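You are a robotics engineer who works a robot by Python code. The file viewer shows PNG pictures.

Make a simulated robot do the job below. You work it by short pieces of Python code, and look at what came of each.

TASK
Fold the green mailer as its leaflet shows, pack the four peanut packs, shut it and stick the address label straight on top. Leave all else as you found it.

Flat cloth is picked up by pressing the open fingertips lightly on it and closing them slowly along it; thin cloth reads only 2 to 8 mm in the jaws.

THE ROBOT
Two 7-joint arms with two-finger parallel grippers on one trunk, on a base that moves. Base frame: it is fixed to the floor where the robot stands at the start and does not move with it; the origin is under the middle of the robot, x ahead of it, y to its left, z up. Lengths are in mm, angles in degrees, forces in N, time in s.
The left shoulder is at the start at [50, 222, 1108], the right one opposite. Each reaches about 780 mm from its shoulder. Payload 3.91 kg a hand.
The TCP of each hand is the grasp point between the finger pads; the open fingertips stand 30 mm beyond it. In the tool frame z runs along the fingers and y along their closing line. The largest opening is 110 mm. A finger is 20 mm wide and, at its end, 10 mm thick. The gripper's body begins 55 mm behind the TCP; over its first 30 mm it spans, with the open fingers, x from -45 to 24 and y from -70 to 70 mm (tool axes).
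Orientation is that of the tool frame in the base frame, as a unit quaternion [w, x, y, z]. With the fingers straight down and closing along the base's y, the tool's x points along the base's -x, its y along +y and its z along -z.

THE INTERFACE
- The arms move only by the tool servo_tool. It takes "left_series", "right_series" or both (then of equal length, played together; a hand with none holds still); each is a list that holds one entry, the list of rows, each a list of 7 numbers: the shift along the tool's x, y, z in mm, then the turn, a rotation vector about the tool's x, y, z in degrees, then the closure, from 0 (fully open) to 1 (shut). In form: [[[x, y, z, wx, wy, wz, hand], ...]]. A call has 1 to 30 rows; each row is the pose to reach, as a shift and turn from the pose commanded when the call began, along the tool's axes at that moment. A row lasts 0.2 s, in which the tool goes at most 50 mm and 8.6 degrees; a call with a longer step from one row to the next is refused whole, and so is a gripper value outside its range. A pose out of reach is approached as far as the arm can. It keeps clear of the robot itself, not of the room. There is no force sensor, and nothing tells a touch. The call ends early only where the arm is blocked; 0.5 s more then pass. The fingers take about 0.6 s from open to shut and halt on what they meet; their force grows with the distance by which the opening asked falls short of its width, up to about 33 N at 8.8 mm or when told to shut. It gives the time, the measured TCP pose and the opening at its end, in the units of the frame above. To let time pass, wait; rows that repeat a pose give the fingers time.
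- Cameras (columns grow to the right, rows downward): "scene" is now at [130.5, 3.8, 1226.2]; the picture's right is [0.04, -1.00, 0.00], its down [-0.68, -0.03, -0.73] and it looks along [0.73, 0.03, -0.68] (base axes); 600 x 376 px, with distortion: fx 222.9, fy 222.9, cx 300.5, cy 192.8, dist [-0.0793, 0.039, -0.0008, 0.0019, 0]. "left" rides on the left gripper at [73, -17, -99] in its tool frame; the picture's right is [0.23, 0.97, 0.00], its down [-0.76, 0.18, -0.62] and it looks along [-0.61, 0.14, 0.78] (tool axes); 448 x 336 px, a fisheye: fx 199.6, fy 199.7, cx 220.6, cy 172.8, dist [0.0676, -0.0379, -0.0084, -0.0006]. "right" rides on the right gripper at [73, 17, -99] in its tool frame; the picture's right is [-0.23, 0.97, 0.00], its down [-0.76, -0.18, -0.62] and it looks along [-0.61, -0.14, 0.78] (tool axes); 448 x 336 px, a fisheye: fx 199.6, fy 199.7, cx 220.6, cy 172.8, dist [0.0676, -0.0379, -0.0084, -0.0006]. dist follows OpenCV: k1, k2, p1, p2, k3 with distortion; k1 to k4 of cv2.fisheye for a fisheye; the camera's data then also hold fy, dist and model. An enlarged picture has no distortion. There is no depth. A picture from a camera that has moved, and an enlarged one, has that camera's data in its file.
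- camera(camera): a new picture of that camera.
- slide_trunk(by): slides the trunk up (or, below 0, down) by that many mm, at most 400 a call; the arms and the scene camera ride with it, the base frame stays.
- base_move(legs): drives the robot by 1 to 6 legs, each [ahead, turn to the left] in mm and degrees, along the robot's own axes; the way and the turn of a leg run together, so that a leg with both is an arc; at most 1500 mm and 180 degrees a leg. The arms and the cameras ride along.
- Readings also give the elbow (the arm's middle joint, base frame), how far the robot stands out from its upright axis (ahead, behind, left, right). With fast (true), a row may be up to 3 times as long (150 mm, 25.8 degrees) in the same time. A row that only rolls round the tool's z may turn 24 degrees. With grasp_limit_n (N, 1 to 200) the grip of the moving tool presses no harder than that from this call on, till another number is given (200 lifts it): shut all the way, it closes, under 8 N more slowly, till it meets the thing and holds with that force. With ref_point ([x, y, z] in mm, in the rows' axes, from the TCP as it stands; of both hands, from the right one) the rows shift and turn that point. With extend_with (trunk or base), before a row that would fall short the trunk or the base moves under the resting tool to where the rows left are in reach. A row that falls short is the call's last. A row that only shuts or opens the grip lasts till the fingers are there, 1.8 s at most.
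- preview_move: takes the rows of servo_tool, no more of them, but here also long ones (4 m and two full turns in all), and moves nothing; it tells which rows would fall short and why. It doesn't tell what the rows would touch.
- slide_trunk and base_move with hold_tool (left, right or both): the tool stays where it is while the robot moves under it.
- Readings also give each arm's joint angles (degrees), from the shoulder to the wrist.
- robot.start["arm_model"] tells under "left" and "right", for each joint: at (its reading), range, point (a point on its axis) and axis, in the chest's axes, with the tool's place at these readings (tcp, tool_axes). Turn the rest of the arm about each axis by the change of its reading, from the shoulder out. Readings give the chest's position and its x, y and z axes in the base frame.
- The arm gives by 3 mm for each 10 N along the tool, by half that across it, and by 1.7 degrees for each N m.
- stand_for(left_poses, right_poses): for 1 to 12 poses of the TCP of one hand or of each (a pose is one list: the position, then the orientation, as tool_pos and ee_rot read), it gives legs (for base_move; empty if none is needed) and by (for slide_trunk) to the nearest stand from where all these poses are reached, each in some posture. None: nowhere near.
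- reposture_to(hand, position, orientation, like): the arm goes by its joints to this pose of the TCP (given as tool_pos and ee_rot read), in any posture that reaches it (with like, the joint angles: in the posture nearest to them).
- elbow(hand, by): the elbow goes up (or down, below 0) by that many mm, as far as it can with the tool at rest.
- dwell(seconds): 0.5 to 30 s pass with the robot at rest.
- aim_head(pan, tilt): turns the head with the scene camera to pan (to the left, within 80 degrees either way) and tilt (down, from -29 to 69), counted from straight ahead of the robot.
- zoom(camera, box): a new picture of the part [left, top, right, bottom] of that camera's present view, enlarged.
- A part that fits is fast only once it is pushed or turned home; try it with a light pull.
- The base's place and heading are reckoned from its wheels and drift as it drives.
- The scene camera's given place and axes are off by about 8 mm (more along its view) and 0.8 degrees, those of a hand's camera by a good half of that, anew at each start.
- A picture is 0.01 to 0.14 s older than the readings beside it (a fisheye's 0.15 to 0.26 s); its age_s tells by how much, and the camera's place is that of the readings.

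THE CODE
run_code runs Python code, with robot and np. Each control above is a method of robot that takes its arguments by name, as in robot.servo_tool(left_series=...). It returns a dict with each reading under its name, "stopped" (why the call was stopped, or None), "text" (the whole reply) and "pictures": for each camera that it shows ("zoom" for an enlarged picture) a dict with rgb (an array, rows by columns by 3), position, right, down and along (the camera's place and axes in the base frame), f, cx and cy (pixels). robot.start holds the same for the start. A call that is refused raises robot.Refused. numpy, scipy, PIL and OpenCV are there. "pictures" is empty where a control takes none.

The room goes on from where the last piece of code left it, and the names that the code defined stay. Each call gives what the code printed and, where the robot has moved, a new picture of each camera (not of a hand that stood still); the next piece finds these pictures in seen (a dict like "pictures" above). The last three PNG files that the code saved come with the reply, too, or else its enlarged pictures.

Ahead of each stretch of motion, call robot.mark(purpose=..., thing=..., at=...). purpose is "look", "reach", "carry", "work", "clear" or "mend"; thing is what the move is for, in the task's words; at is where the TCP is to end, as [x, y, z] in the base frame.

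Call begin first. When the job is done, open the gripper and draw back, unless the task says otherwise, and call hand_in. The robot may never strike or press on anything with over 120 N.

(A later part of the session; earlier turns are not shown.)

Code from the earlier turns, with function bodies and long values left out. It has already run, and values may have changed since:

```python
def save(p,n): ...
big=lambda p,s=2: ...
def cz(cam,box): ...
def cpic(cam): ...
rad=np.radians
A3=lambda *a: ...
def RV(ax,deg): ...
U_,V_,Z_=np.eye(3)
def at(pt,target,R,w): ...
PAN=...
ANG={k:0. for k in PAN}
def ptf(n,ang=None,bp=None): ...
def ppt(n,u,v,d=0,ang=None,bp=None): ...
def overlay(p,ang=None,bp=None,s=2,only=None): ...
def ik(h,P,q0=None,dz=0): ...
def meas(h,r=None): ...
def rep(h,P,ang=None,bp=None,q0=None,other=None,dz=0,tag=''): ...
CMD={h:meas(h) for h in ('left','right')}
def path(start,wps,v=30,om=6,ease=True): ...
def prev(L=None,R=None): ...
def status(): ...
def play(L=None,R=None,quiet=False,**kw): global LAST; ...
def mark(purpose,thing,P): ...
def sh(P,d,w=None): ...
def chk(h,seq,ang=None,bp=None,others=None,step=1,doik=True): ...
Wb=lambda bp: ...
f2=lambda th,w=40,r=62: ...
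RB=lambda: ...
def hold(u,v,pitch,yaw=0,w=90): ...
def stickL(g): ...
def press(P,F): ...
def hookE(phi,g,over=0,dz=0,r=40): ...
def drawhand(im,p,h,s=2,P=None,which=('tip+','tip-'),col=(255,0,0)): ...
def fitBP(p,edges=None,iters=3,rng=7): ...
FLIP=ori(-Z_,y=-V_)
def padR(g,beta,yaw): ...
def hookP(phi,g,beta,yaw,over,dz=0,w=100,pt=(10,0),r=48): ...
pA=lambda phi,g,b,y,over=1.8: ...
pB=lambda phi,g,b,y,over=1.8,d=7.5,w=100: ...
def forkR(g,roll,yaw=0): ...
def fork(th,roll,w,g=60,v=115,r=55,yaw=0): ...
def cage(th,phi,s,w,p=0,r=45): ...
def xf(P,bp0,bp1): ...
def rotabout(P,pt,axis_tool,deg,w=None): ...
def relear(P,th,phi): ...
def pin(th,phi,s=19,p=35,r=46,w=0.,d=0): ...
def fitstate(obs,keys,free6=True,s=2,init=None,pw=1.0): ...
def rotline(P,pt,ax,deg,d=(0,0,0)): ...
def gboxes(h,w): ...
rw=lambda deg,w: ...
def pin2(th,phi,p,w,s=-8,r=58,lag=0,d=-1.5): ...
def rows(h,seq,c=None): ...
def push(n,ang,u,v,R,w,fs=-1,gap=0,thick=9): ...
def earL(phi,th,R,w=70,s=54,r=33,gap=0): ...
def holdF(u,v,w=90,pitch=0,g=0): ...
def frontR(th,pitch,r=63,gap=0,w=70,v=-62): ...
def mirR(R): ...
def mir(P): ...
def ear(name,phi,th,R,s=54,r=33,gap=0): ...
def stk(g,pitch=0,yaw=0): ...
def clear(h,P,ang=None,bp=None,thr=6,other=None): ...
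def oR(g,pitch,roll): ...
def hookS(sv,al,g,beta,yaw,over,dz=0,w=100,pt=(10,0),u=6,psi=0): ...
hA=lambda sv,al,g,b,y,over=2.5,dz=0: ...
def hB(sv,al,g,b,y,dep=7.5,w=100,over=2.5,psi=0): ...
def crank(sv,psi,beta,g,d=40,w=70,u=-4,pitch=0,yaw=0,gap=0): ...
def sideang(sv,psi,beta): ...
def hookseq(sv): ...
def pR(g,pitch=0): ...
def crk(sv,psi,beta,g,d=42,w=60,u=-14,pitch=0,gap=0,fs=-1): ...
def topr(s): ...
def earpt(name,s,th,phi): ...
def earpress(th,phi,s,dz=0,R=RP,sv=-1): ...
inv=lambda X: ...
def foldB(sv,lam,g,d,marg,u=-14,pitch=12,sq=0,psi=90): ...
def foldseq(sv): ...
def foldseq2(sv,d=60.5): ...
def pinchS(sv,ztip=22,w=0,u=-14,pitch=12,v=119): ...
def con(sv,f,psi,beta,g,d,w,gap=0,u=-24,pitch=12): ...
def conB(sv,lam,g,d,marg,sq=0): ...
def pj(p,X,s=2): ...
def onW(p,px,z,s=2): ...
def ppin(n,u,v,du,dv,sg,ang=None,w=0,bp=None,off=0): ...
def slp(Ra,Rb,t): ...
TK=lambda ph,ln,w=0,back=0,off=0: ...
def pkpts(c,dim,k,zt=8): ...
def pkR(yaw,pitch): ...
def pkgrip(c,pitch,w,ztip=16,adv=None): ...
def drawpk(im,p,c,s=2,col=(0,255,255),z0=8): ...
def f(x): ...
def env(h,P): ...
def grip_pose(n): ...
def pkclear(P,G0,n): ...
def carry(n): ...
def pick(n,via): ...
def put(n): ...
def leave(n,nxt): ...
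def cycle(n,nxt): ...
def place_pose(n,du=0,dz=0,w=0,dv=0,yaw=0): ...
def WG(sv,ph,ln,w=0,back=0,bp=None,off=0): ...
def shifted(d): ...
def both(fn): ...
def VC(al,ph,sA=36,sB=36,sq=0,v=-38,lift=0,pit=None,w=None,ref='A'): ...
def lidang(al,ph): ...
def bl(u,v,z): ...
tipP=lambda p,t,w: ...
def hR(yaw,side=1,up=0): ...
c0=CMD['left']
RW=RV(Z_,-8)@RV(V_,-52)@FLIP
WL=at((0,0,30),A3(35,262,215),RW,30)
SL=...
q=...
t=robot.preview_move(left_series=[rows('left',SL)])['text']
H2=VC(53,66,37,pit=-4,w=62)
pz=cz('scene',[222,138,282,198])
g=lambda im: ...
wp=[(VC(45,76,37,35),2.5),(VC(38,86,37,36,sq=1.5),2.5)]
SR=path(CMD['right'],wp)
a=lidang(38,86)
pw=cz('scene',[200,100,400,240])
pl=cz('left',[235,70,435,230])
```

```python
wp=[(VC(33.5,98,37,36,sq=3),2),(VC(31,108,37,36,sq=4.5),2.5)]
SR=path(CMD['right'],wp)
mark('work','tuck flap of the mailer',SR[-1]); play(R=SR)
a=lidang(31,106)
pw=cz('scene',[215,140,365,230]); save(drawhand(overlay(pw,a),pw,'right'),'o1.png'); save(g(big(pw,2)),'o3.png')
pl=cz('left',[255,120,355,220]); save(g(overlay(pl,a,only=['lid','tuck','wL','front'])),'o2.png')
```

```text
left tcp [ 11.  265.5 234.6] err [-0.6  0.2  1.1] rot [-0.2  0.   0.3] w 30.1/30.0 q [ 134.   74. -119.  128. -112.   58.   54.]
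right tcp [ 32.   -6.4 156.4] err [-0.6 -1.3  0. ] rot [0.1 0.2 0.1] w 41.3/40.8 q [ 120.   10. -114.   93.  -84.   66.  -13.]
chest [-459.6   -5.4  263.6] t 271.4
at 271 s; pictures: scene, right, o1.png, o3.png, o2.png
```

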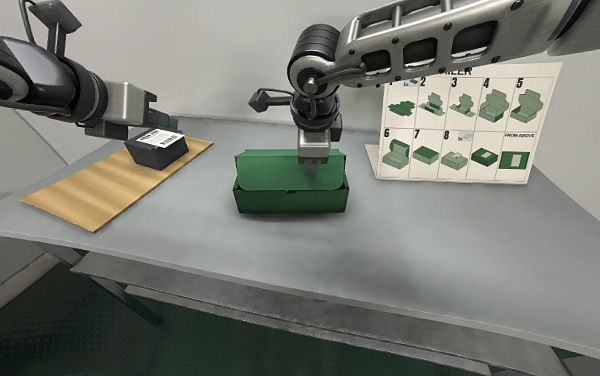

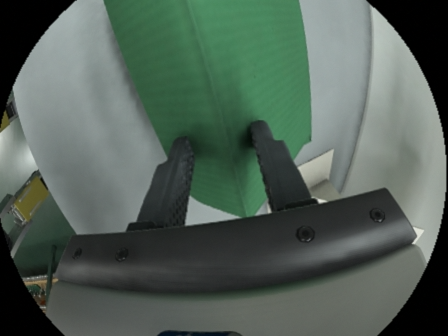

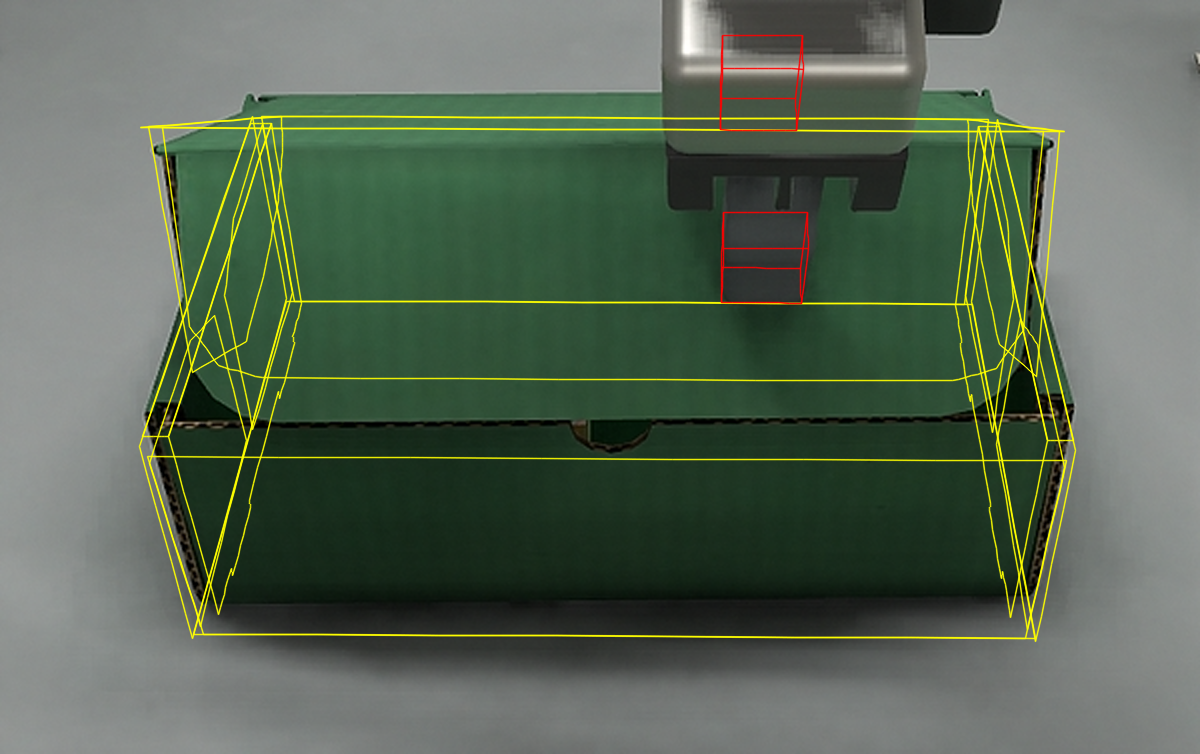

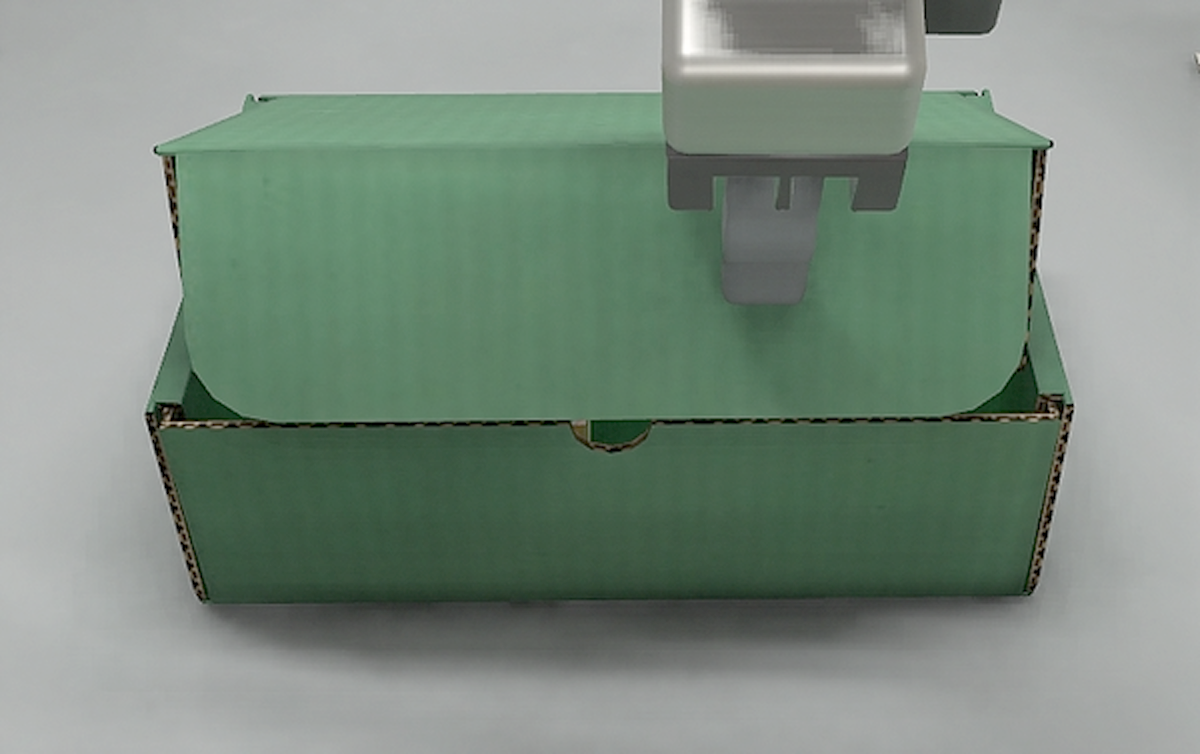

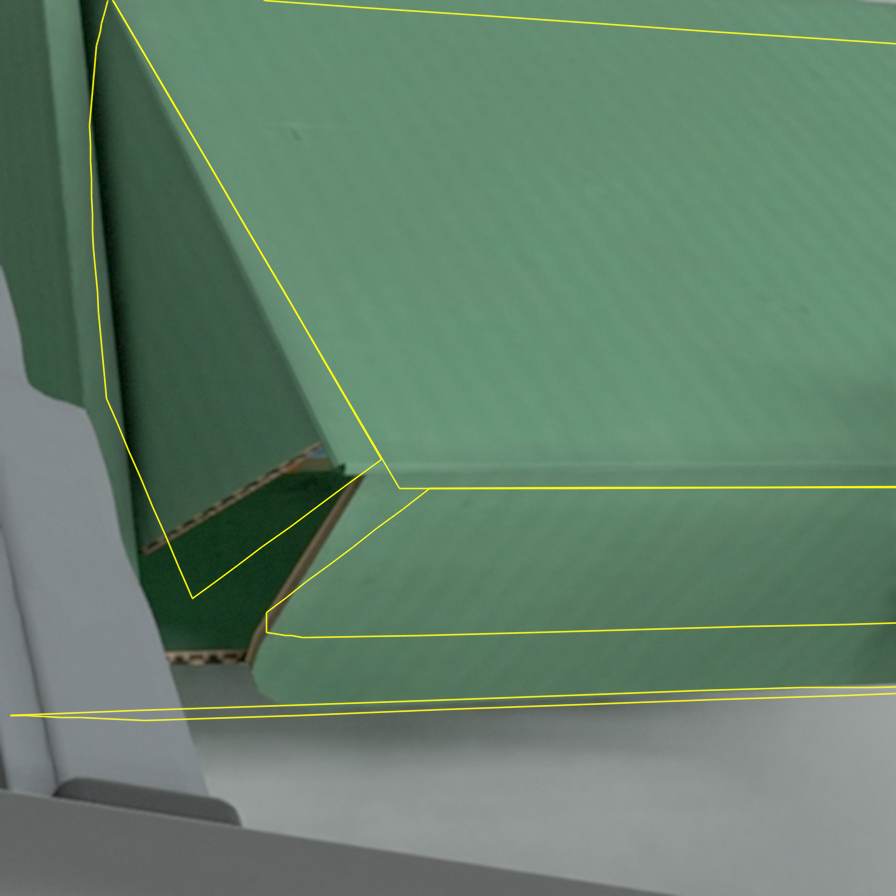

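```python
obs=[(pw,(151,414),'oL',-80,197.7,0),(pw,(204,601),'oL',-80,122.3,0),(pw,(1069,405),'oR',-80,-197.7,0),(pw,(1031,594),'oR',-80,-122.3,0),(pw,(162,426),'front',-153.6,119.5,0),(pw,(1061,417),'front',-153.6,-119.5,0),(pw,(157,149),'lid',307.3,112.3,0),(pw,(1051,144),'lid',307.3,-112.3,0),(pw,(250,95),'oL',80,197.7,0),(pw,(986,90),'oR',80,-197.7,0),(pw,(270,420),'tuck',374.5,90,-1.5),(pw,(945,415),'tuck',374.5,-90,-1.5),(pw,(275,97),'lid',154,112.3,-1),(pw,(962,93),'lid',154,-112.3,-1),
 (pl,(340,469),'lid',307.3,112.3,0),(pl,(285,703),'tuck',374.5,90,-1.5),(pl,(252,668),'tuck',360,109,-1)]
x=fitstate(obs,['front','back','lid','tuck'],free6=False,init=lidang(26,88))
a=dict(zip(['front','back','lid','tuck'],x[6:])); m=meas('right'); print('alpha',180-a['back']-a['lid'])
for nm,y,n in (('A',-m[2]/2,'tuck'),('B',m[2]/2,'lid')):
    Rp,t=ptf(n,a,x[:3]); print(nm,Rp.T@(m[0]+m[1]@A3(0,y,29.6)-t)-A3(307.3,0,0))
print('tip',ppt('tuck',374.5,0,0,a,A3(0,0,0)),'wall top',ppt('front',-153.6,0,0,a,A3(0,0,0)))
```

```text
bp [98.9 36.6  3.2] z,roll,pitch [-0. -0.  0.] {'front': 85.5, 'back': 90.7, 'lid': 63.2, 'tuck': 86.9} res [0.5 0.7 0.9 1.  0.8 0.9 2.1 2.  0.7 1.1 2.9 2.9 2.1 2.8 2.2 4.6 2.3]
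alpha 26.068222763780497
A [ 28.2 -38.9  -2.8]
B [-22.4 -39.6  -3.6]
tip [-92.7   0.   85.6] wall top [-84.4   0.   76.3]
at 271 s; pictures: none, as the robot has not moved
```

```python
BP=x[:3].copy(); ANG.update(front=85.5,back=90.5,lid=63.4,tuck=87,wL=88,wR=88)
RS=padR(25,15,0); PS=push('lid',None,154+6,-4,RS,0,0,0)
Rp,t=ptf('lid'); print([np.round(Rp.T@(PS[0]+RS@A3(a_,b_,30)-t)-A3(154,0,0),1) for a_ in (-10,10) for b_ in (-9,9)])
c0=CMD['left']
SL=path(c0,[((A3(105,150,205),slp(c0[1],RS,0.6),10.),4),(sh(PS,(4,6,34)),3),(sh(PS,(0,0,3)),2),(press(PS,20),2)],om=7.5)
chk('left',SL,None,others=[meas('right')])
print(clear('left',PS,lidang(30,106),thr=25,other=meas('right'))); prev(L=SL)
```

```text
[array([11. ,  4.2, -1.5]), array([ 16. , -12.2,  -7.2]), array([ -4. ,   4.2, -14.6]), array([  1. , -12.2, -20.4])]
0 tcp [ 24.1 250.5 231.5] q [ 133.   69. -119.  124. -108.   57.   55.] err 0.0 {}
1 tcp [ 43.5 227.2 226.7] q [ 130.   62. -118.  118. -102.   56.   55.] err 0.0 {}
2 tcp [ 66.4 199.  219.7] q [ 126.   54. -116.  109.  -94.   54.   53.] err 0.0 {}
3 tcp [ 89.7 169.8 211.4] q [ 122.   47. -113.  100.  -86.   54.   50.] err 0.0 {}
4 tcp [110.6 142.5 202.3] q [ 117.   40. -111.   90.  -79.   55.   47.] err 0.0 {}
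5 tcp [135.  110.  188.2] q [ 111.   32. -108.   78.  -72.   57.   42.] err 0.0 {}
6 tcp [158.4  77.9 170.7] q [ 106.   24. -105.   64.  -66.   61.   36.] err 0.0 {}
7 tcp [171.8  57.3 153.7] q [ 102.   18. -103.   54.  -64.   63.   32.] err 0.0 {}
8 tcp [171.7  52.4 138.5] q [ 100.   17. -103.   54.  -64.   61.   33.] err 0.0 {}
9 tcp [169.3  50.  124.3] q [  99.   17. -104.   56.  -65.   59.   33.] err 0.0 {}
10 tcp [168.6  48.9 116.7] q [  99.   17. -104.   56.  -65.   58.   34.] err 0.0 {'tip+/lid': 4.2, 'tip-/lid': 1.6}
11 tcp [169.   48.4 112.2] q [  98.   17. -104.   56.  -65.   58.   33.] err 0.0 {'tip-/back': 3.2, 'tip+/lid': 1.5, 'tip-/lid': -1.9}
12 tcp [169.3  48.1 110.3] q [  98.   17. -104.   56.  -65.   58.   33.] err 0.0 {'tip+/back': 5.5, 'tip-/back': 1.4, 'tip+/lid': -0.3, 'tip-/lid': -2.1}
{'tip+/back': 10.7, 'tip-/back': 6.5, 'tip+/lid': 2.5, 'tip-/lid': 0.3, 'fin+/lid': 19.3, 'fin-/lid': 14.9}
PREVIEW every row is in reach
at 271 s; pictures: scene
```

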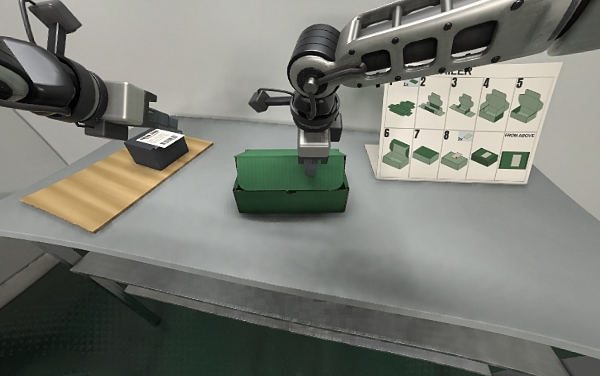

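```python
mark('mend','mailer (hold it against sliding)',SL[-1]); play(L=SL)
m=meas('right'); pit=np.degrees(np.arcsin(m[1][2,1])); print('pitch',pit)
P0=VC(26,87,28.2,pit=pit,w=41,v=-38.9); off=CMD['right'][0]-P0[0]; print('offset',off)
def VA(al,ph,du=0,w=44,pit=pit,sA=28.2): return sh(VC(al,ph,sA,pit=pit,w=w,v=-38.9),off+RB()@A3(du,0,0))
SR=path(CMD['right'],[(VA(27,95,2),2),(VA(28,105,5),2.5)])
mark('work','tuck flap of the mailer',SR[-1]); play(R=SR)
a=lidang(28,103)
pw=cz('scene',[215,140,365,230]); save(drawhand(overlay(pw,a),pw,'right'),'o1.png'); save(g(big(pw,2)),'o3.png')
```

```text
left tcp [167.8  48.1 114.9] err [-1.4  0.   4.6] rot [-0.4 -0.3  0.1] w 0.0/0.0 q [  98.   17. -104.   56.  -65.   58.   33.]
right tcp [ 31.5  -6.4 156.9] err [-1.1 -1.3  0.5] rot [ 0.1 -0.  -0.1] w 41.4/40.8 q [ 120.   10. -114.   93.  -84.   66.  -13.]
chest [-461.1   -6.   263.3] t 274.2
pitch 24.06401566573578
offset [-0.5  1.   0.8]
left tcp [170.1  48.3 116.3] err [0.9 0.1 6. ] rot [-0.4 -0.5  0.2] w 0.0/0.0 q [  98.   17. -104.   56.  -66.   58.   33.]
right tcp [ 44.7  -4.3 160.4] err [-3.8 -0.1  1.8] rot [-0.3  0.2 -0. ] w 44.6/44.0 q [ 119.   10. -114.   89.  -83.   66.  -17.]
chest [-460.9   -6.1  263.2] t 275.5
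at 275 s; pictures: scene, right, left, o1.png, o3.png
```

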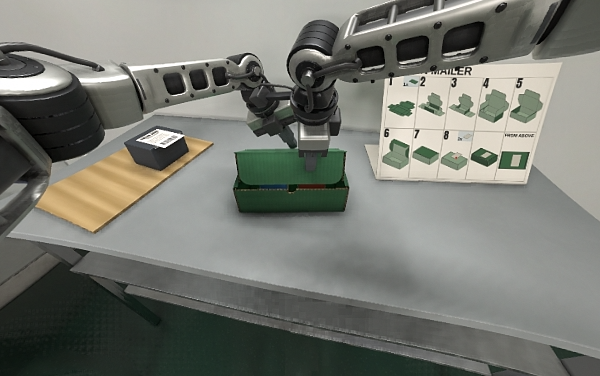

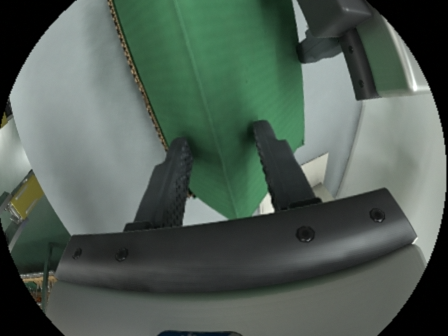

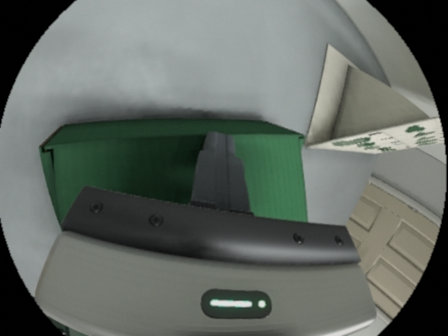

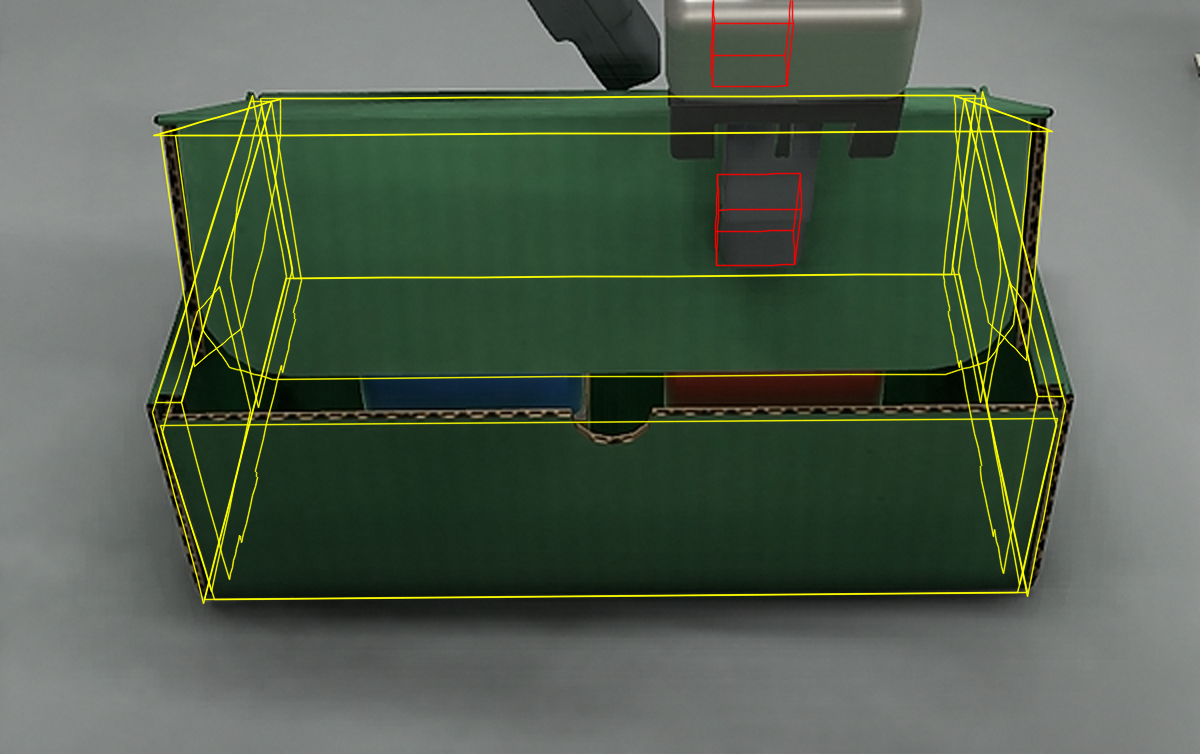

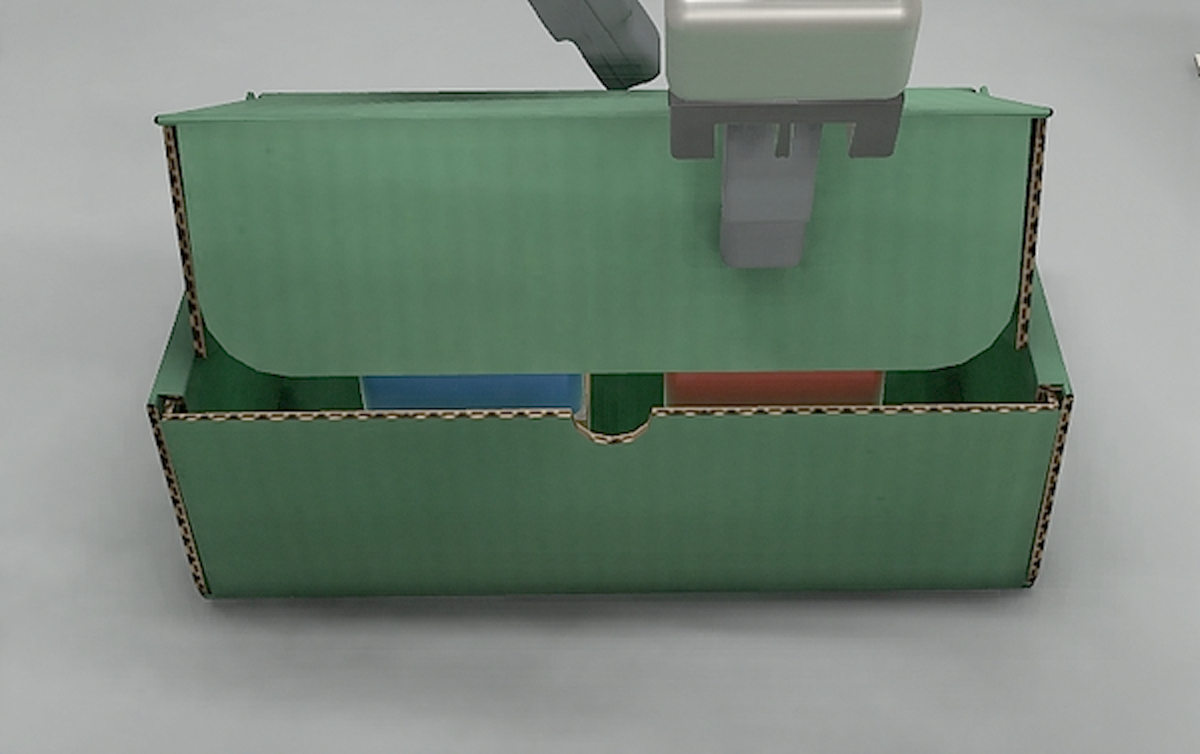

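```python
print(BP,ANG)
status()
```

```text
[98.9 36.6  3.2] {'base': 0.0, 'front': 85.5, 'back': 90.5, 'lid': 63.4, 'tuck': 87, 'efL': 90, 'ebL': 90, 'oL': 90, 'sL': 90.0, 'iL': 90.0, 'wL': 88, 'efR': 90, 'ebR': 90, 'oR': 90, 'sR': 90.0, 'iR': 90.0, 'wR': 88}
left tcp [170.1  48.3 116.3] err [0.9 0.1 6. ] rot [-0.4 -0.5  0.2] w 0.0/0.0 q [  98.   17. -104.   56.  -66.   58.   33.]
right tcp [ 44.7  -4.3 160.4] err [-3.8 -0.1  1.8] rot [-0.3  0.2 -0. ] w 44.6/44.0 q [ 119.   10. -114.   89.  -83.   66.  -17.]
chest [-460.9   -6.1  263.2] t 275.5
at 275 s; pictures: none, as the robot has not moved
```

```python
print(PAN)
print(off if 'off' in globals() else None)
p=cpic('scene'); save(g(big(p,2)),'o1.png')
p=cpic('right'); save(g(big(p,2)),'o2.png')
p=cpic('left'); save(g(big(p,2)),'o3.png')
```

```text
{'base': (None, None, None, [(-78.6, -122.3), (78.6, -122.3), (78.6, 122.3), (-78.6, 122.3)]), 'front': ('base', (-78.6, 0), array([0., 1., 0.]), [(-78.6, -119.5), (-78.6, 119.5), (-153.6, 119.5), (-153.6, -119.5)]), 'back': ('base', (78.6, 0), array([-0., -1., -0.]), [(78.6, -119.5), (78.6, 119.5), (154, 119.5), (154, -119.5)]), 'lid': ('back', (154, 0), array([-0., -1., -0.]), [(154, -112.3), (154, 112.3), (307.3, 112.3), (307.3, -112.3)]), 'tuck': ('lid', (307.3, 0), array([-0., -1., -0.]), [(307.3, -107), (307.3, 107), (360, 107), (371, 101), (374.5, 90), (374.5, -90), (371, -101), (360, -107)]), 'efL': ('front', (0, 119.5), array([1., 0., 0.]), [(-82.5, 119.5), (-82.5, 194), (-136, 194), (-148, 170), (-151, 119.5)]), 'ebL': ('back', (0, 119.5), array([1., 0., 0.]), [(82.5, 119.5), (82.5, 194), (136, 194), (148, 170), (151, 119.5)]), 'oL': ('base', (0, 122.3), array([1., 0., 0.]), [(-80, 122.3), (80, 122.3), (80, 197.7), (-80, 197.7)]), 'sL': ('oL', (0, 197.7), array([1.,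 0., 0.]), [(-76, 197.7), (76, 197.7), (76, 204.5), (-76, 204.5)]), 'iL': ('sL', (0, 204.5), array([1., 0., 0.]), [(-76, 204.5), (76, 204.5), (73.5, 276.8), (55, 276.8), (55, 280), (26, 280), (26, 276.8), (-26, 276.8), (-26, 280), (-55, 280), (-55, 276.8), (-73.5, 276.8)]), 'wL': ('lid', (0, 112.3), array([1., 0., 0.]), [(156, 112.3), (158, 124), (168, 139), (190, 158), (220, 177.3), (278, 177.3), (301, 112.3)]), 'efR': ('front', (0, -119.5), array([-1., -0., -0.]), [(-82.5, -119.5), (-82.5, -194), (-136, -194), (-148, -170), (-151, -119.5)]), 'ebR': ('back', (0, -119.5), array([-1., -0., -0.]), [(82.5, -119.5), (82.5, -194), (136, -194), (148, -170), (151, -119.5)]), 'oR': ('base', (0, -122.3), array([-1., -0., -0.]), [(-80, -122.3), (80, -122.3), (80, -197.7), (-80, -197.7)]), 'sR': ('oR', (0, -197.7), array([-1., -0., -0.]), [(-76, -197.7), (76, -197.7), (76, -204.5), (-76, -204.5)]), 'iR': ('sR', (0, -204.5), array([-1., -0., -0.]), [(-76, -204.5), (76, -204.5), (73.5, -276.8), (55, -276.8), (55, -280), (26, -280), (26, -276.8), (-26, -276.8), (-26, -280), (-55, -280), (-55, -276.8), (-73.5, -276.8)]), 'wR': ('lid', (0, -112.3), array([-1., -0., -0.]), [(156, -112.3), (158, -124), (168, -139), (190, -158), (220, -177.3), (278, -177.3), (301, -112.3)])}
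[-0.5  1.   0.8]
at 275 s; pictures: o1.png, o2.png, o3.png
```

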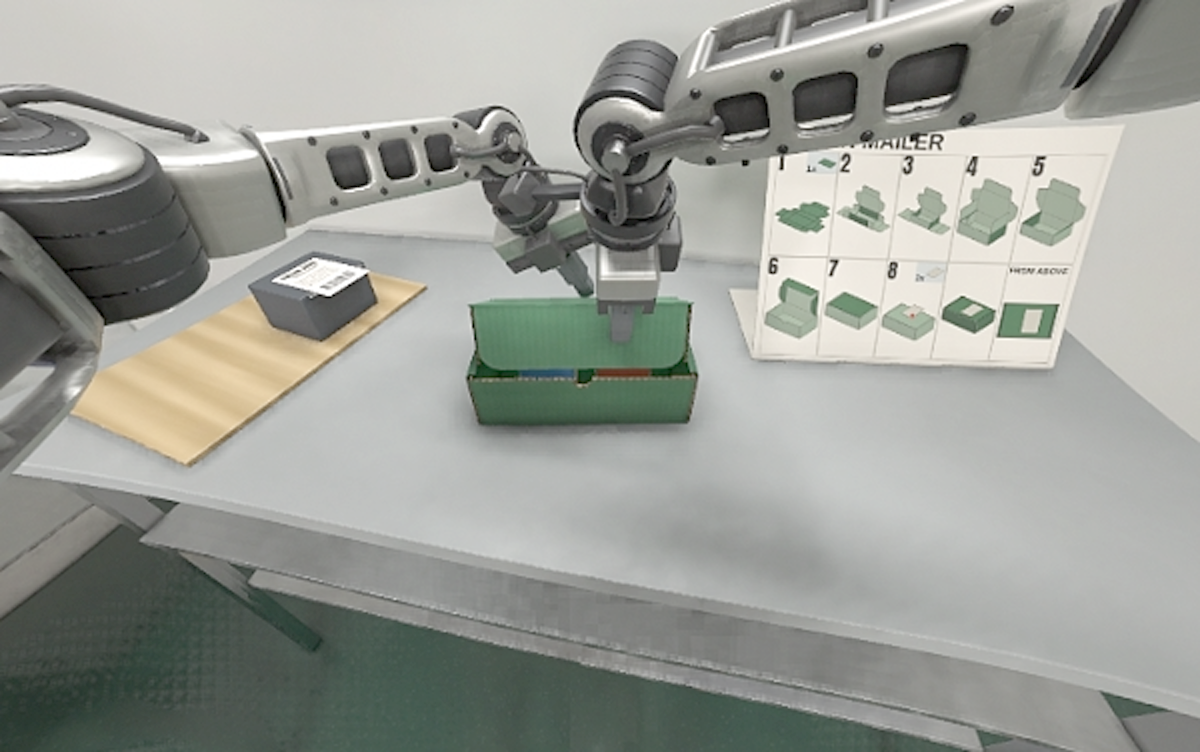

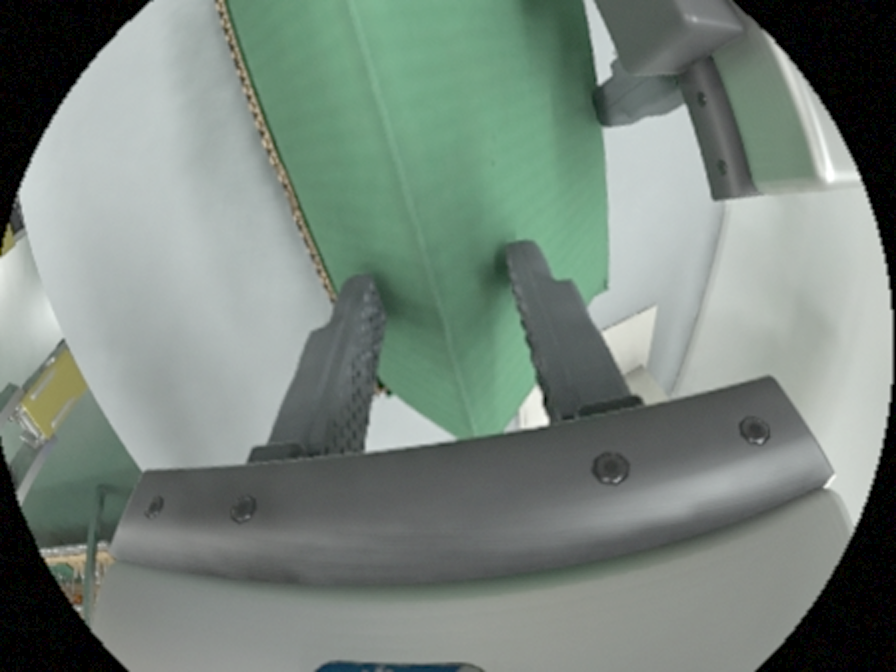

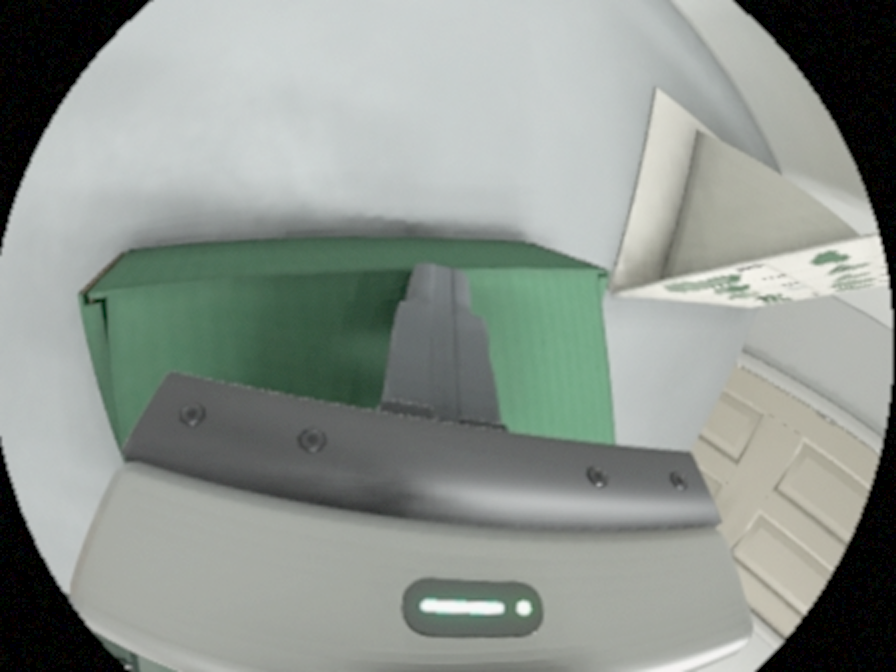

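```python
def fing(P,tag=''):
    w=P[2]; o=[]
    for nm,pt in (('Ain',(0,-w/2,30)),('Aout',(0,-w/2-10,30)),('Bin',(0,w/2,30)),('Bout',(0,w/2+10,30))):
        X=inv(P[0]+P[1]@A3(*pt)); o.append('%s(%.1f,%.1f)'%(nm,X[0],X[2]))
    print(tag,' '.join(o))
def lidpts(al,ph):
    a=lidang(al,ph); return [np.round(inv(ppt('tuck',307.3+s,0,-1.5,a))[[0,2]],1) for s in (0,28,67)]
fing(meas('right'),'meas'); fing(CMD['right'],'cmd'); print(lidpts(29.5,103))
print('front top',inv(ppt('front',-153.6,0,1.5)),inv(ppt('front',-153.6,0,-1.5)))
for al,ph,du in ((22,105,5),(18,102,4),(15,100,4),(13,98,3)):
    P=VA(al,ph,du); fing(P,str(al)); print('   ',lidpts(al,ph)); rep('right',P,lidang(al,ph),other=meas('left'))
print(pit)
```

```text
meas Ain(-64.7,124.0) Aout(-73.8,119.9) Bin(-23.9,142.0) Bout(-14.7,146.0)
cmd Ain(-60.4,122.2) Aout(-69.6,118.1) Bin(-20.3,140.1) Bout(-11.1,144.2)
[array([-56.9, 152.8]), array([-64.9, 126. ]), array([-76. ,  88.6])]
front top [-83.   -0.   76.4] [-86.   -0.   76.2]
22 Ain(-64.4,107.0) Aout(-73.5,102.9) Bin(-24.2,124.9) Bout(-15.0,129.0)
    [array([-65.7, 134.5]), array([-69.1, 106.7]), array([-73.8,  68. ])]
 tcp [ 44.6  -4.4 143.4] q [ 118.   10. -115.   90.  -85.   64.  -15.] err 0.0 {'tip+/lid': 5.2, 'tip-/tuck': -3.1}
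18 Ain(-68.5,96.9) Aout(-77.7,92.8) Bin(-28.3,114.8) Bout(-19.2,118.9)
    [array([-69.3, 124.4]), array([-72.3,  96.6]), array([-76.4,  57.8])]
 tcp [ 40.4  -4.6 133.2] q [ 117.   10. -116.   92.  -87.   63.  -13.] err 0.0 {'tip+/lid': 2.4, 'tip-/tuck': -2.2}
15 Ain(-70.3,89.1) Aout(-79.4,85.0) Bin(-30.1,107.0) Bout(-21.0,111.1)
    [array([-71.6, 116.7]), array([-74.1,  88.8]), array([-77.5,  50. ])]
 tcp [ 38.6  -4.7 125.4] q [ 117.   10. -116.   92.  -88.   63.  -12.] err 0.0 {'tip+/lid': 0.8, 'tip-/tuck': -2.3}
13 Ain(-72.6,83.9) Aout(-81.7,79.8) Bin(-32.4,101.8) Bout(-23.3,105.9)
    [array([-72.9, 111.5]), array([-75.4,  83.6]), array([-78.8,  44.8])]
 tcp [ 36.3  -4.8 120.3] q [ 117.   10. -117.   93.  -88.   62.  -11.] err 0.0 {'tip-/front': 3.0, 'tip+/lid': -0.4, 'tip-/tuck': -1.4}
24.06401566573578
at 275 s; pictures: none, as the robot has not moved
```

```python
S=path(CMD['right'],[(VA(25,106,5.5),3),(VA(21,105,5),3)])
mark('work','lid of the green mailer',S[-1]); play(R=S)
fing(meas('right'),'meas')
pz=cz('scene',[225,135,360,220]); save(g(big(pz,2)),'o1.png')
p=cpic('right'); save(g(big(p,2)),'o2.png')
```

```text
left tcp [169.9  47.8 115.6] err [ 0.7 -0.3  5.3] rot [-0.2 -0.4  0.3] w 0.0/0.0 q [  98.   17. -104.   56.  -66.   58.   33.]
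right tcp [ 42.9  -5.6 143.5] err [-1.2 -1.2  2.7] rot [-0.2  0.3 -0.1] w 44.4/44.0 q [ 118.   10. -115.   90.  -85.   65.  -15.]
chest [-461.    -6.1  263.1] t 276.9
meas Ain(-66.5,107.1) Aout(-75.7,103.1) Bin(-25.8,125.0) Bout(-16.7,129.0)
at 277 s; pictures: scene, right, o1.png, o2.png
```

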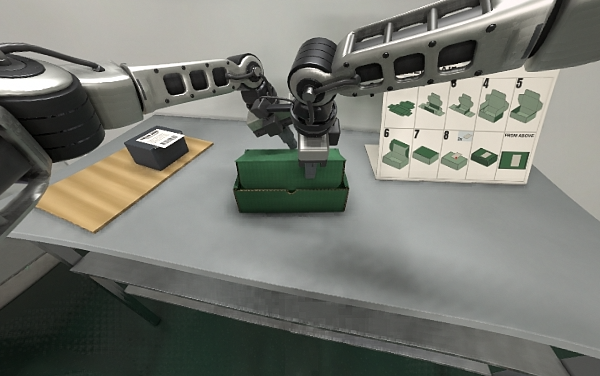

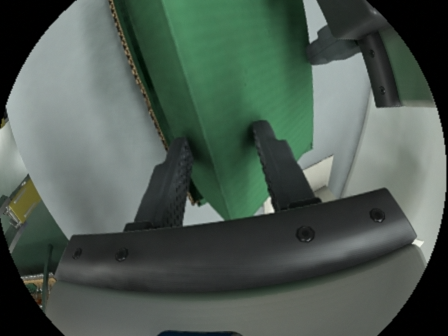

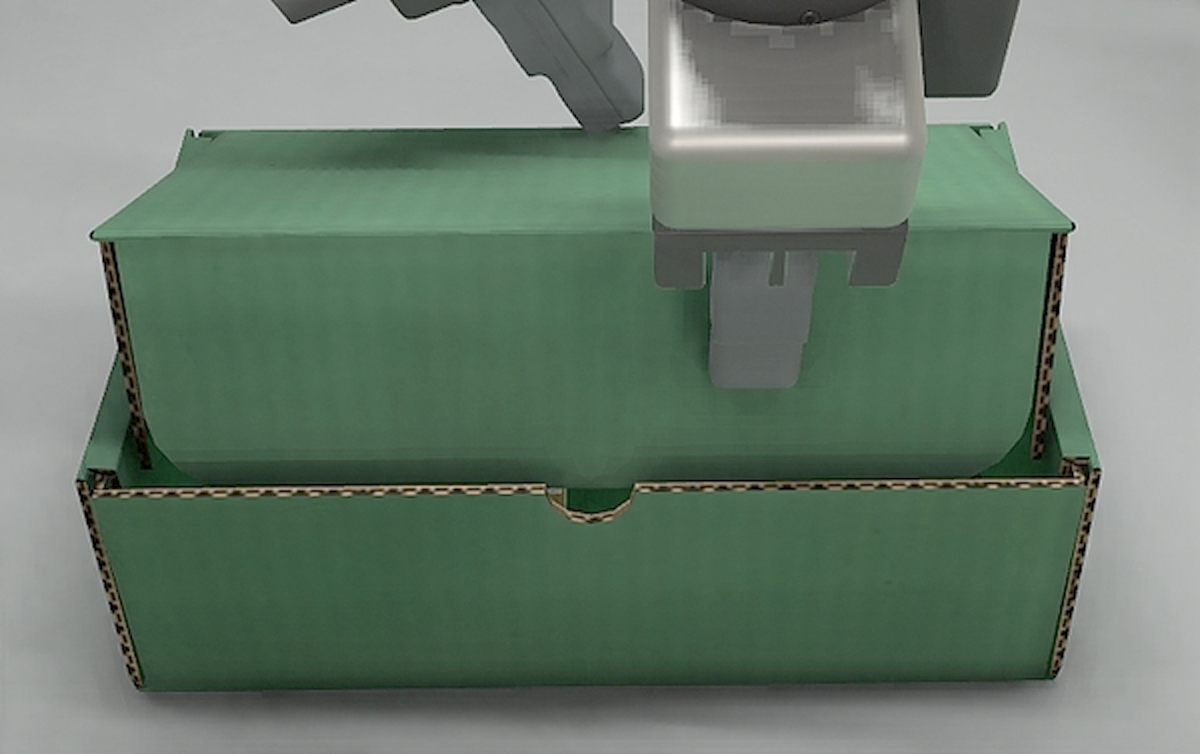

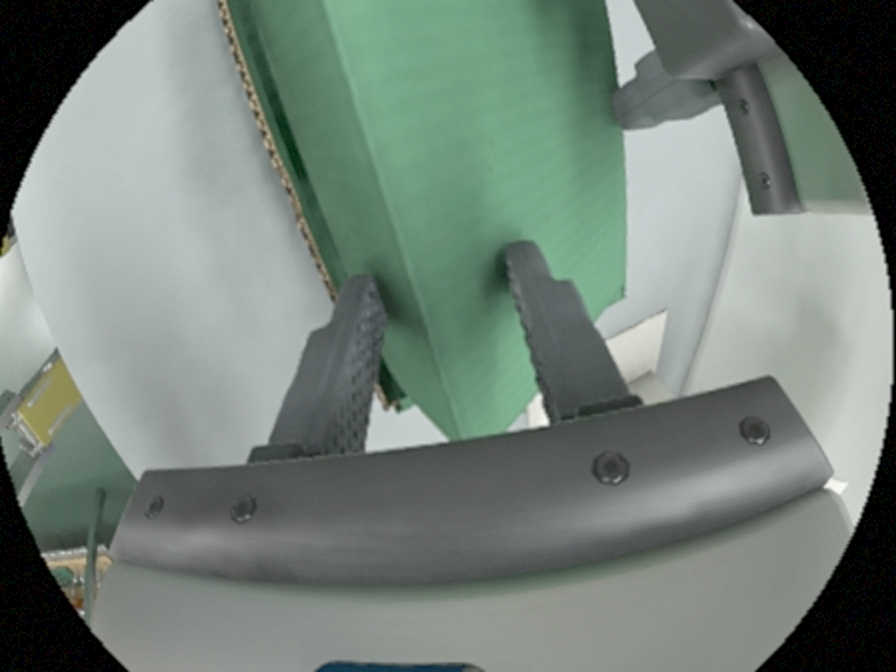

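```python
obs=[(pz,(139,689),'front',-78.6,119.5,-1.5),(pz,(1056,678),'front',-78.6,-119.5,-1.5),(pz,(93,490),'front',-153.6,119.5,-1.5),(pz,(1081,480),'front',-153.6,-119.5,-1.5),
(pz,(92,237),'lid',307.3,112.3,-1.5),(pz,(1075,228),'lid',307.3,-112.3,-1.5),(pz,(200,131),'back',154,119.5,0),(pz,(992,124),'back',154,-119.5,0)]
x=fitstate(obs,['front','lid','back'],free6=False,init=lidang(21,105))
def VB(al,w,pt,xB=109,dz=0,v=-38.9):
    a=lidang(al,90); B=ppt('lid',154+xB,v,-1.5,a); X=RB()@V_; y=RB()@A3(np.cos(rad(pt)),0,np.sin(rad(pt))); R=np.c_[X,y,np.cross(X,y)]
    return at((0,w/2,30),B+A3(0,0,dz),R,w)
P=VA(16,101,4); fing(P,'16')
for al,w,pt in ((16,44,24),(14,58,21),(10,70,17),(5,74,12),(0,74,8)):
    P=VB(al,w,pt,xB=111); fing(P,str(al)); rep('right',P,lidang(al,93),other=meas('left'))
```

```text
bp [100.1  36.4   3.5] z,roll,pitch [ 0. -0.  0.] {'front': 87.9, 'lid': 68.7, 'back': 89.4} res [3.5 4.1 0.2 0.7 0.2 0.2 0.3 0.6]
16 Ain(-69.6,91.7) Aout(-78.7,87.6) Bin(-29.4,109.6) Bout(-20.3,113.7)
16 Ain(-68.5,91.0) Aout(-77.7,87.0) Bin(-28.3,108.9) Bout(-19.2,113.0)
 tcp [ 40.5  -5.7 127.4] q [ 117.   10. -116.   92.  -87.   63.  -13.] err 0.0 {'tip+/lid': 0.3, 'tip-/tuck': -5.9}
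14 Ain(-83.5,84.4) Aout(-92.9,80.8) Bin(-29.4,105.2) Bout(-20.1,108.8)
 tcp [ 33.9  -6.  122.8] q [ 116.   10. -116.   91.  -85.   64.  -14.] err 0.0 {'tip-/front': 5.8, 'tip+/lid': 0.3, 'tip-/tuck': 5.5}
10 Ain(-98.1,77.2) Aout(-107.6,74.3) Bin(-31.1,97.6) Bout(-21.5,100.6)
 tcp [ 27.8  -6.4 116.1] q [ 115.   10. -115.   90.  -81.   66.  -17.] err 0.0 {'tip+/lid': 0.3}
5 Ain(-104.9,72.7) Aout(-114.7,70.6) Bin(-32.5,88.1) Bout(-22.7,90.1)
 tcp [ 26.2  -6.5 109.7] q [ 112.    9. -113.   86.  -77.   69.  -22.] err 0.0 {'tip+/lid': 0.2}
0 Ain(-106.3,68.1) Aout(-116.2,66.7) Bin(-33.1,78.4) Bout(-23.2,79.8)
 tcp [ 27.3  -6.4 103. ] q [ 110.    8. -113.   82.  -74.   71.  -25.] err 0.0 {'tip+/lid': 0.1}
at 277 s; pictures: none, as the robot has not moved
```

```python
BP=A3(100.1,36.4,3.5); ANG['back']=89.6; ANG['front']=87.5
S=path(CMD['right'],[(VA(17,102,2.5),3),(VB(14.5,57,22,xB=111),3),(VB(9,68,18,xB=111),3),(VB(4,70,15,xB=111),3),(VB(0.5,70,13,xB=111),3)])
for P in S: fing(P)
mark('work','lid of the green mailer',S[-1]); play(R=S)
fing(meas('right'),'meas')
pz=cz('scene',[225,135,360,220]); save(g(big(pz,2)),'o1.png')
p=cpic('right'); save(g(big(p,2)),'o2.png')
p=cpic('left'); save(g(big(p,2)),'o3.png')
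```

```text
Ain(-66.9,101.7) Aout(-76.0,97.6) Bin(-26.7,119.7) Bout(-17.6,123.7)
 Ain(-67.9,97.8) Aout(-77.1,93.7) Bin(-27.8,115.7) Bout(-18.6,119.8)
 Ain(-69.2,94.2) Aout(-78.3,90.2) Bin(-29.0,112.2) Bout(-19.8,116.2)
 Ain(-71.8,91.2) Aout(-80.9,87.2) Bin(-29.2,109.9) Bout(-20.1,114.0)
 Ain(-76.2,88.0) Aout(-85.4,84.1) Bin(-28.4,108.3) Bout(-19.2,112.1)
 Ain(-80.8,84.8) Aout(-90.1,81.0) Bin(-28.0,106.1) Bout(-18.7,109.9)
 Ain(-85.9,81.3) Aout(-95.2,77.7) Bin(-28.5,103.1) Bout(-19.2,106.6)
 Ain(-91.3,77.7) Aout(-100.8,74.4) Bin(-29.5,99.4) Bout(-20.1,102.7)
 Ain(-94.9,74.7) Aout(-104.5,71.6) Bin(-30.3,95.7) Bout(-20.8,98.8)
 Ain(-96.8,72.2) Aout(-106.4,69.3) Bin(-30.7,92.3) Bout(-21.2,95.2)
 Ain(-98.2,70.0) Aout(-107.9,67.2) Bin(-31.2,89.0) Bout(-21.5,91.8)
 Ain(-99.1,68.0) Aout(-108.8,65.4) Bin(-31.5,86.1) Bout(-21.8,88.7)
 Ain(-99.6,66.2) Aout(-109.3,63.7) Bin(-31.7,83.3) Bout(-22.0,85.7)
 Ain(-99.9,64.5) Aout(-109.7,62.2) Bin(-31.8,80.7) Bout(-22.1,83.0)
 Ain(-100.1,63.6) Aout(-109.8,61.4) Bin(-31.9,79.4) Bout(-22.1,81.6)
left tcp [171.   48.5 111.4] err [1.7 0.4 1.1] rot [-0.1 -0.1  0.1] w 0.0/0.0 q [  98.   17. -104.   55.  -66.   58.   33.]
right tcp [ 30.9  -8.3 101.3] err [ 1.  -1.4  0.6] rot [ 0.3  0.  -0.2] w 69.9/70.0 q [ 112.    9. -115.   86.  -78.   66.  -21.]
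chest [-460.6   -5.8  263.5] t 280.2
meas Ain(-99.1,64.2) Aout(-108.8,62.0) Bin(-31.0,79.9) Bout(-21.3,82.2)
at 280 s; pictures: scene, right, left, o1.png, o2.png, o3.png
```

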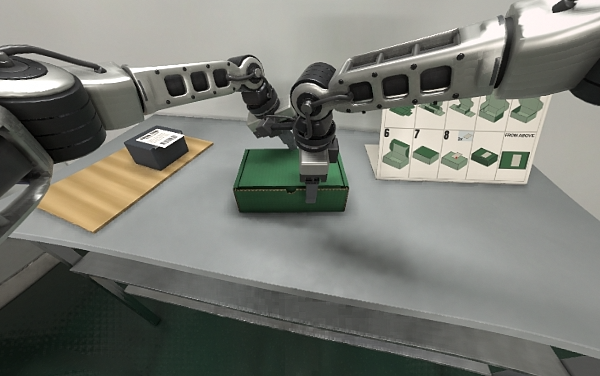

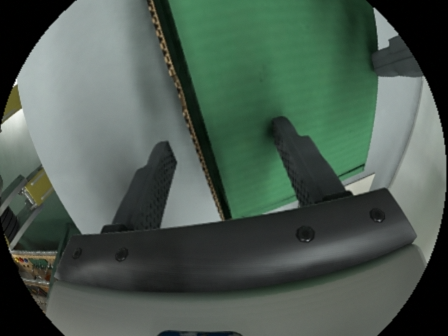

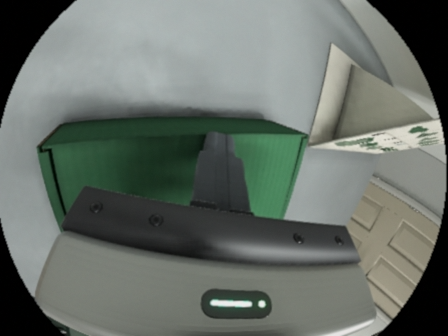

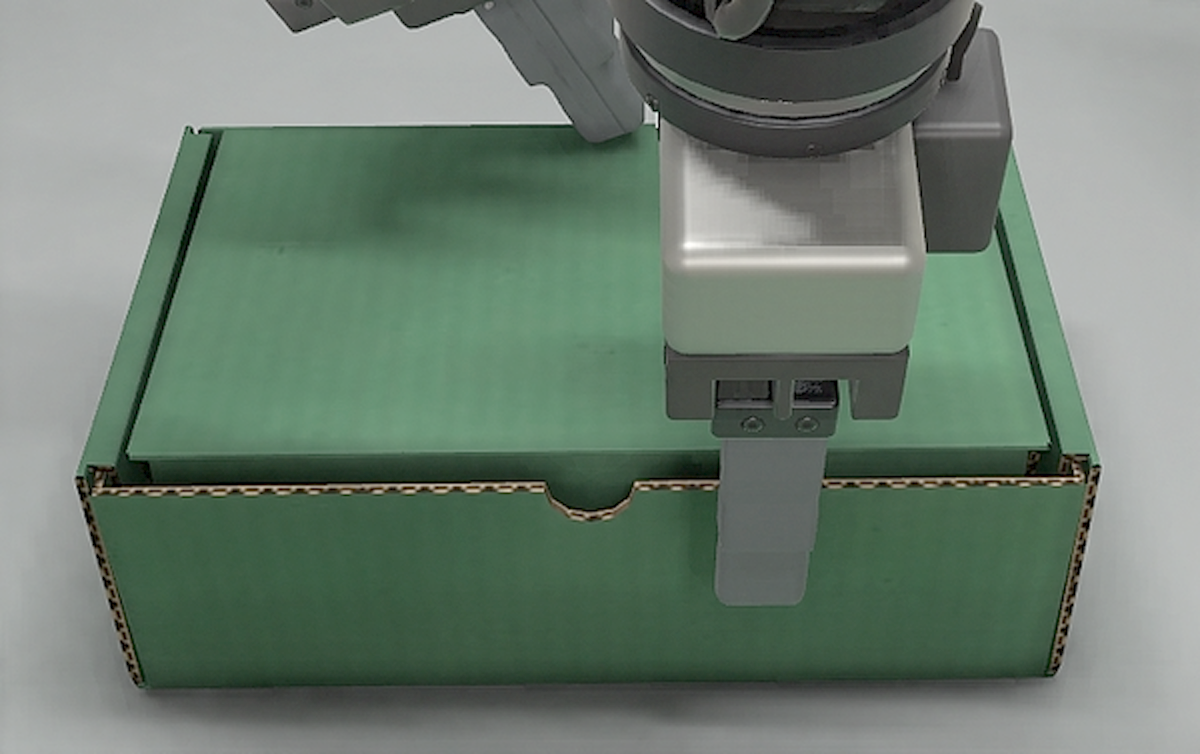

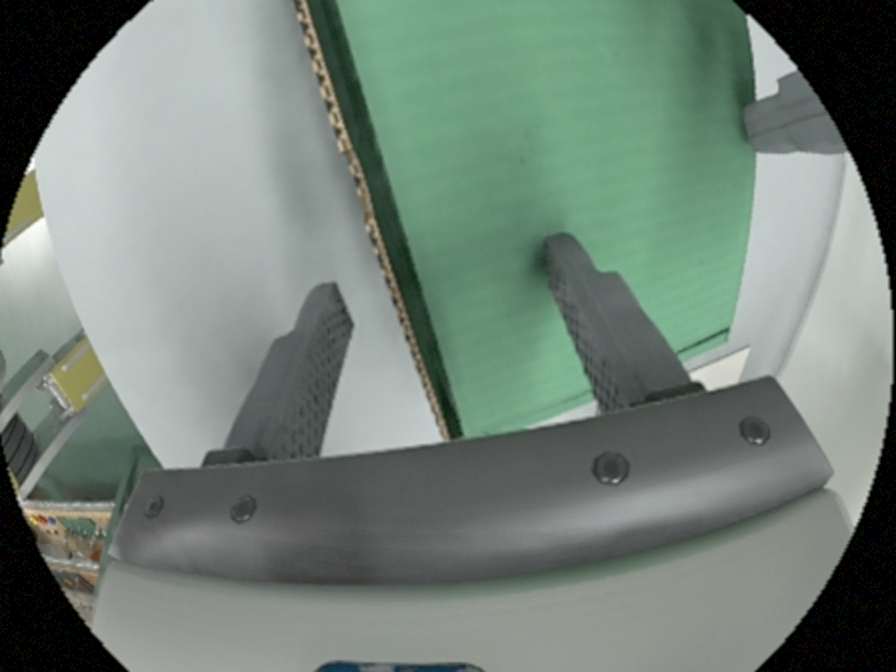

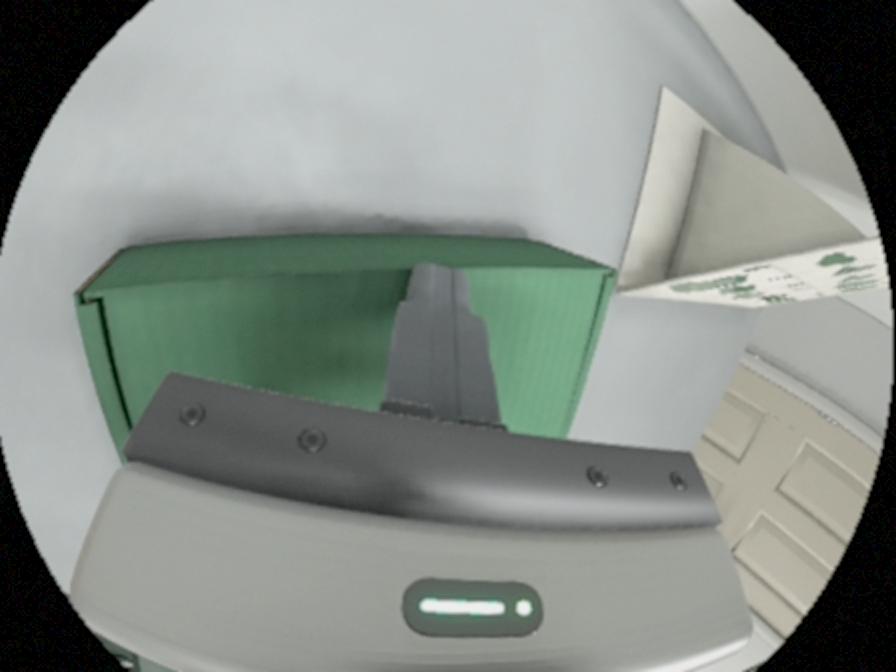

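```python
obs=[(pz,(139,688),'front',-78.6,119.5,-1.5),(pz,(1056,678),'front',-78.6,-119.5,-1.5),(pz,(93,490),'front',-153.6,119.5,-1.5),(pz,(1081,480),'front',-153.6,-119.5,-1.5),
(pz,(127,455),'lid',307.3,112.3,-1.5),(pz,(1050,446),'lid',307.3,-112.3,-1.5),(pz,(200,128),'back',154,119.5,0),(pz,(222,128),'lid',154,112.3,-1.5)]
x=fitstate(obs,['front','lid','back'],free6=False,init=lidang(0,90))
a={'front':x[6],'lid':x[7],'back':x[8],'tuck':85}
print('alpha',180-x[7]-x[8])
save(g(overlay(pz,a,x[:3],only=['front','lid','sL','sR'])),'o1.png')
save(g(big(cz('scene',[440,120,535,185]),2)),'o2.png')
```

```text
bp [100.2  36.5   3.5] z,roll,pitch [ 0. -0.  0.] {'front': 87.7, 'lid': 89.8, 'back': 89.8} res [3.2 4.  0.2 0.8 0.1 0.1 0.7 0.8]
alpha 0.4596656479369301
at 280 s; pictures: o1.png, o2.png
```

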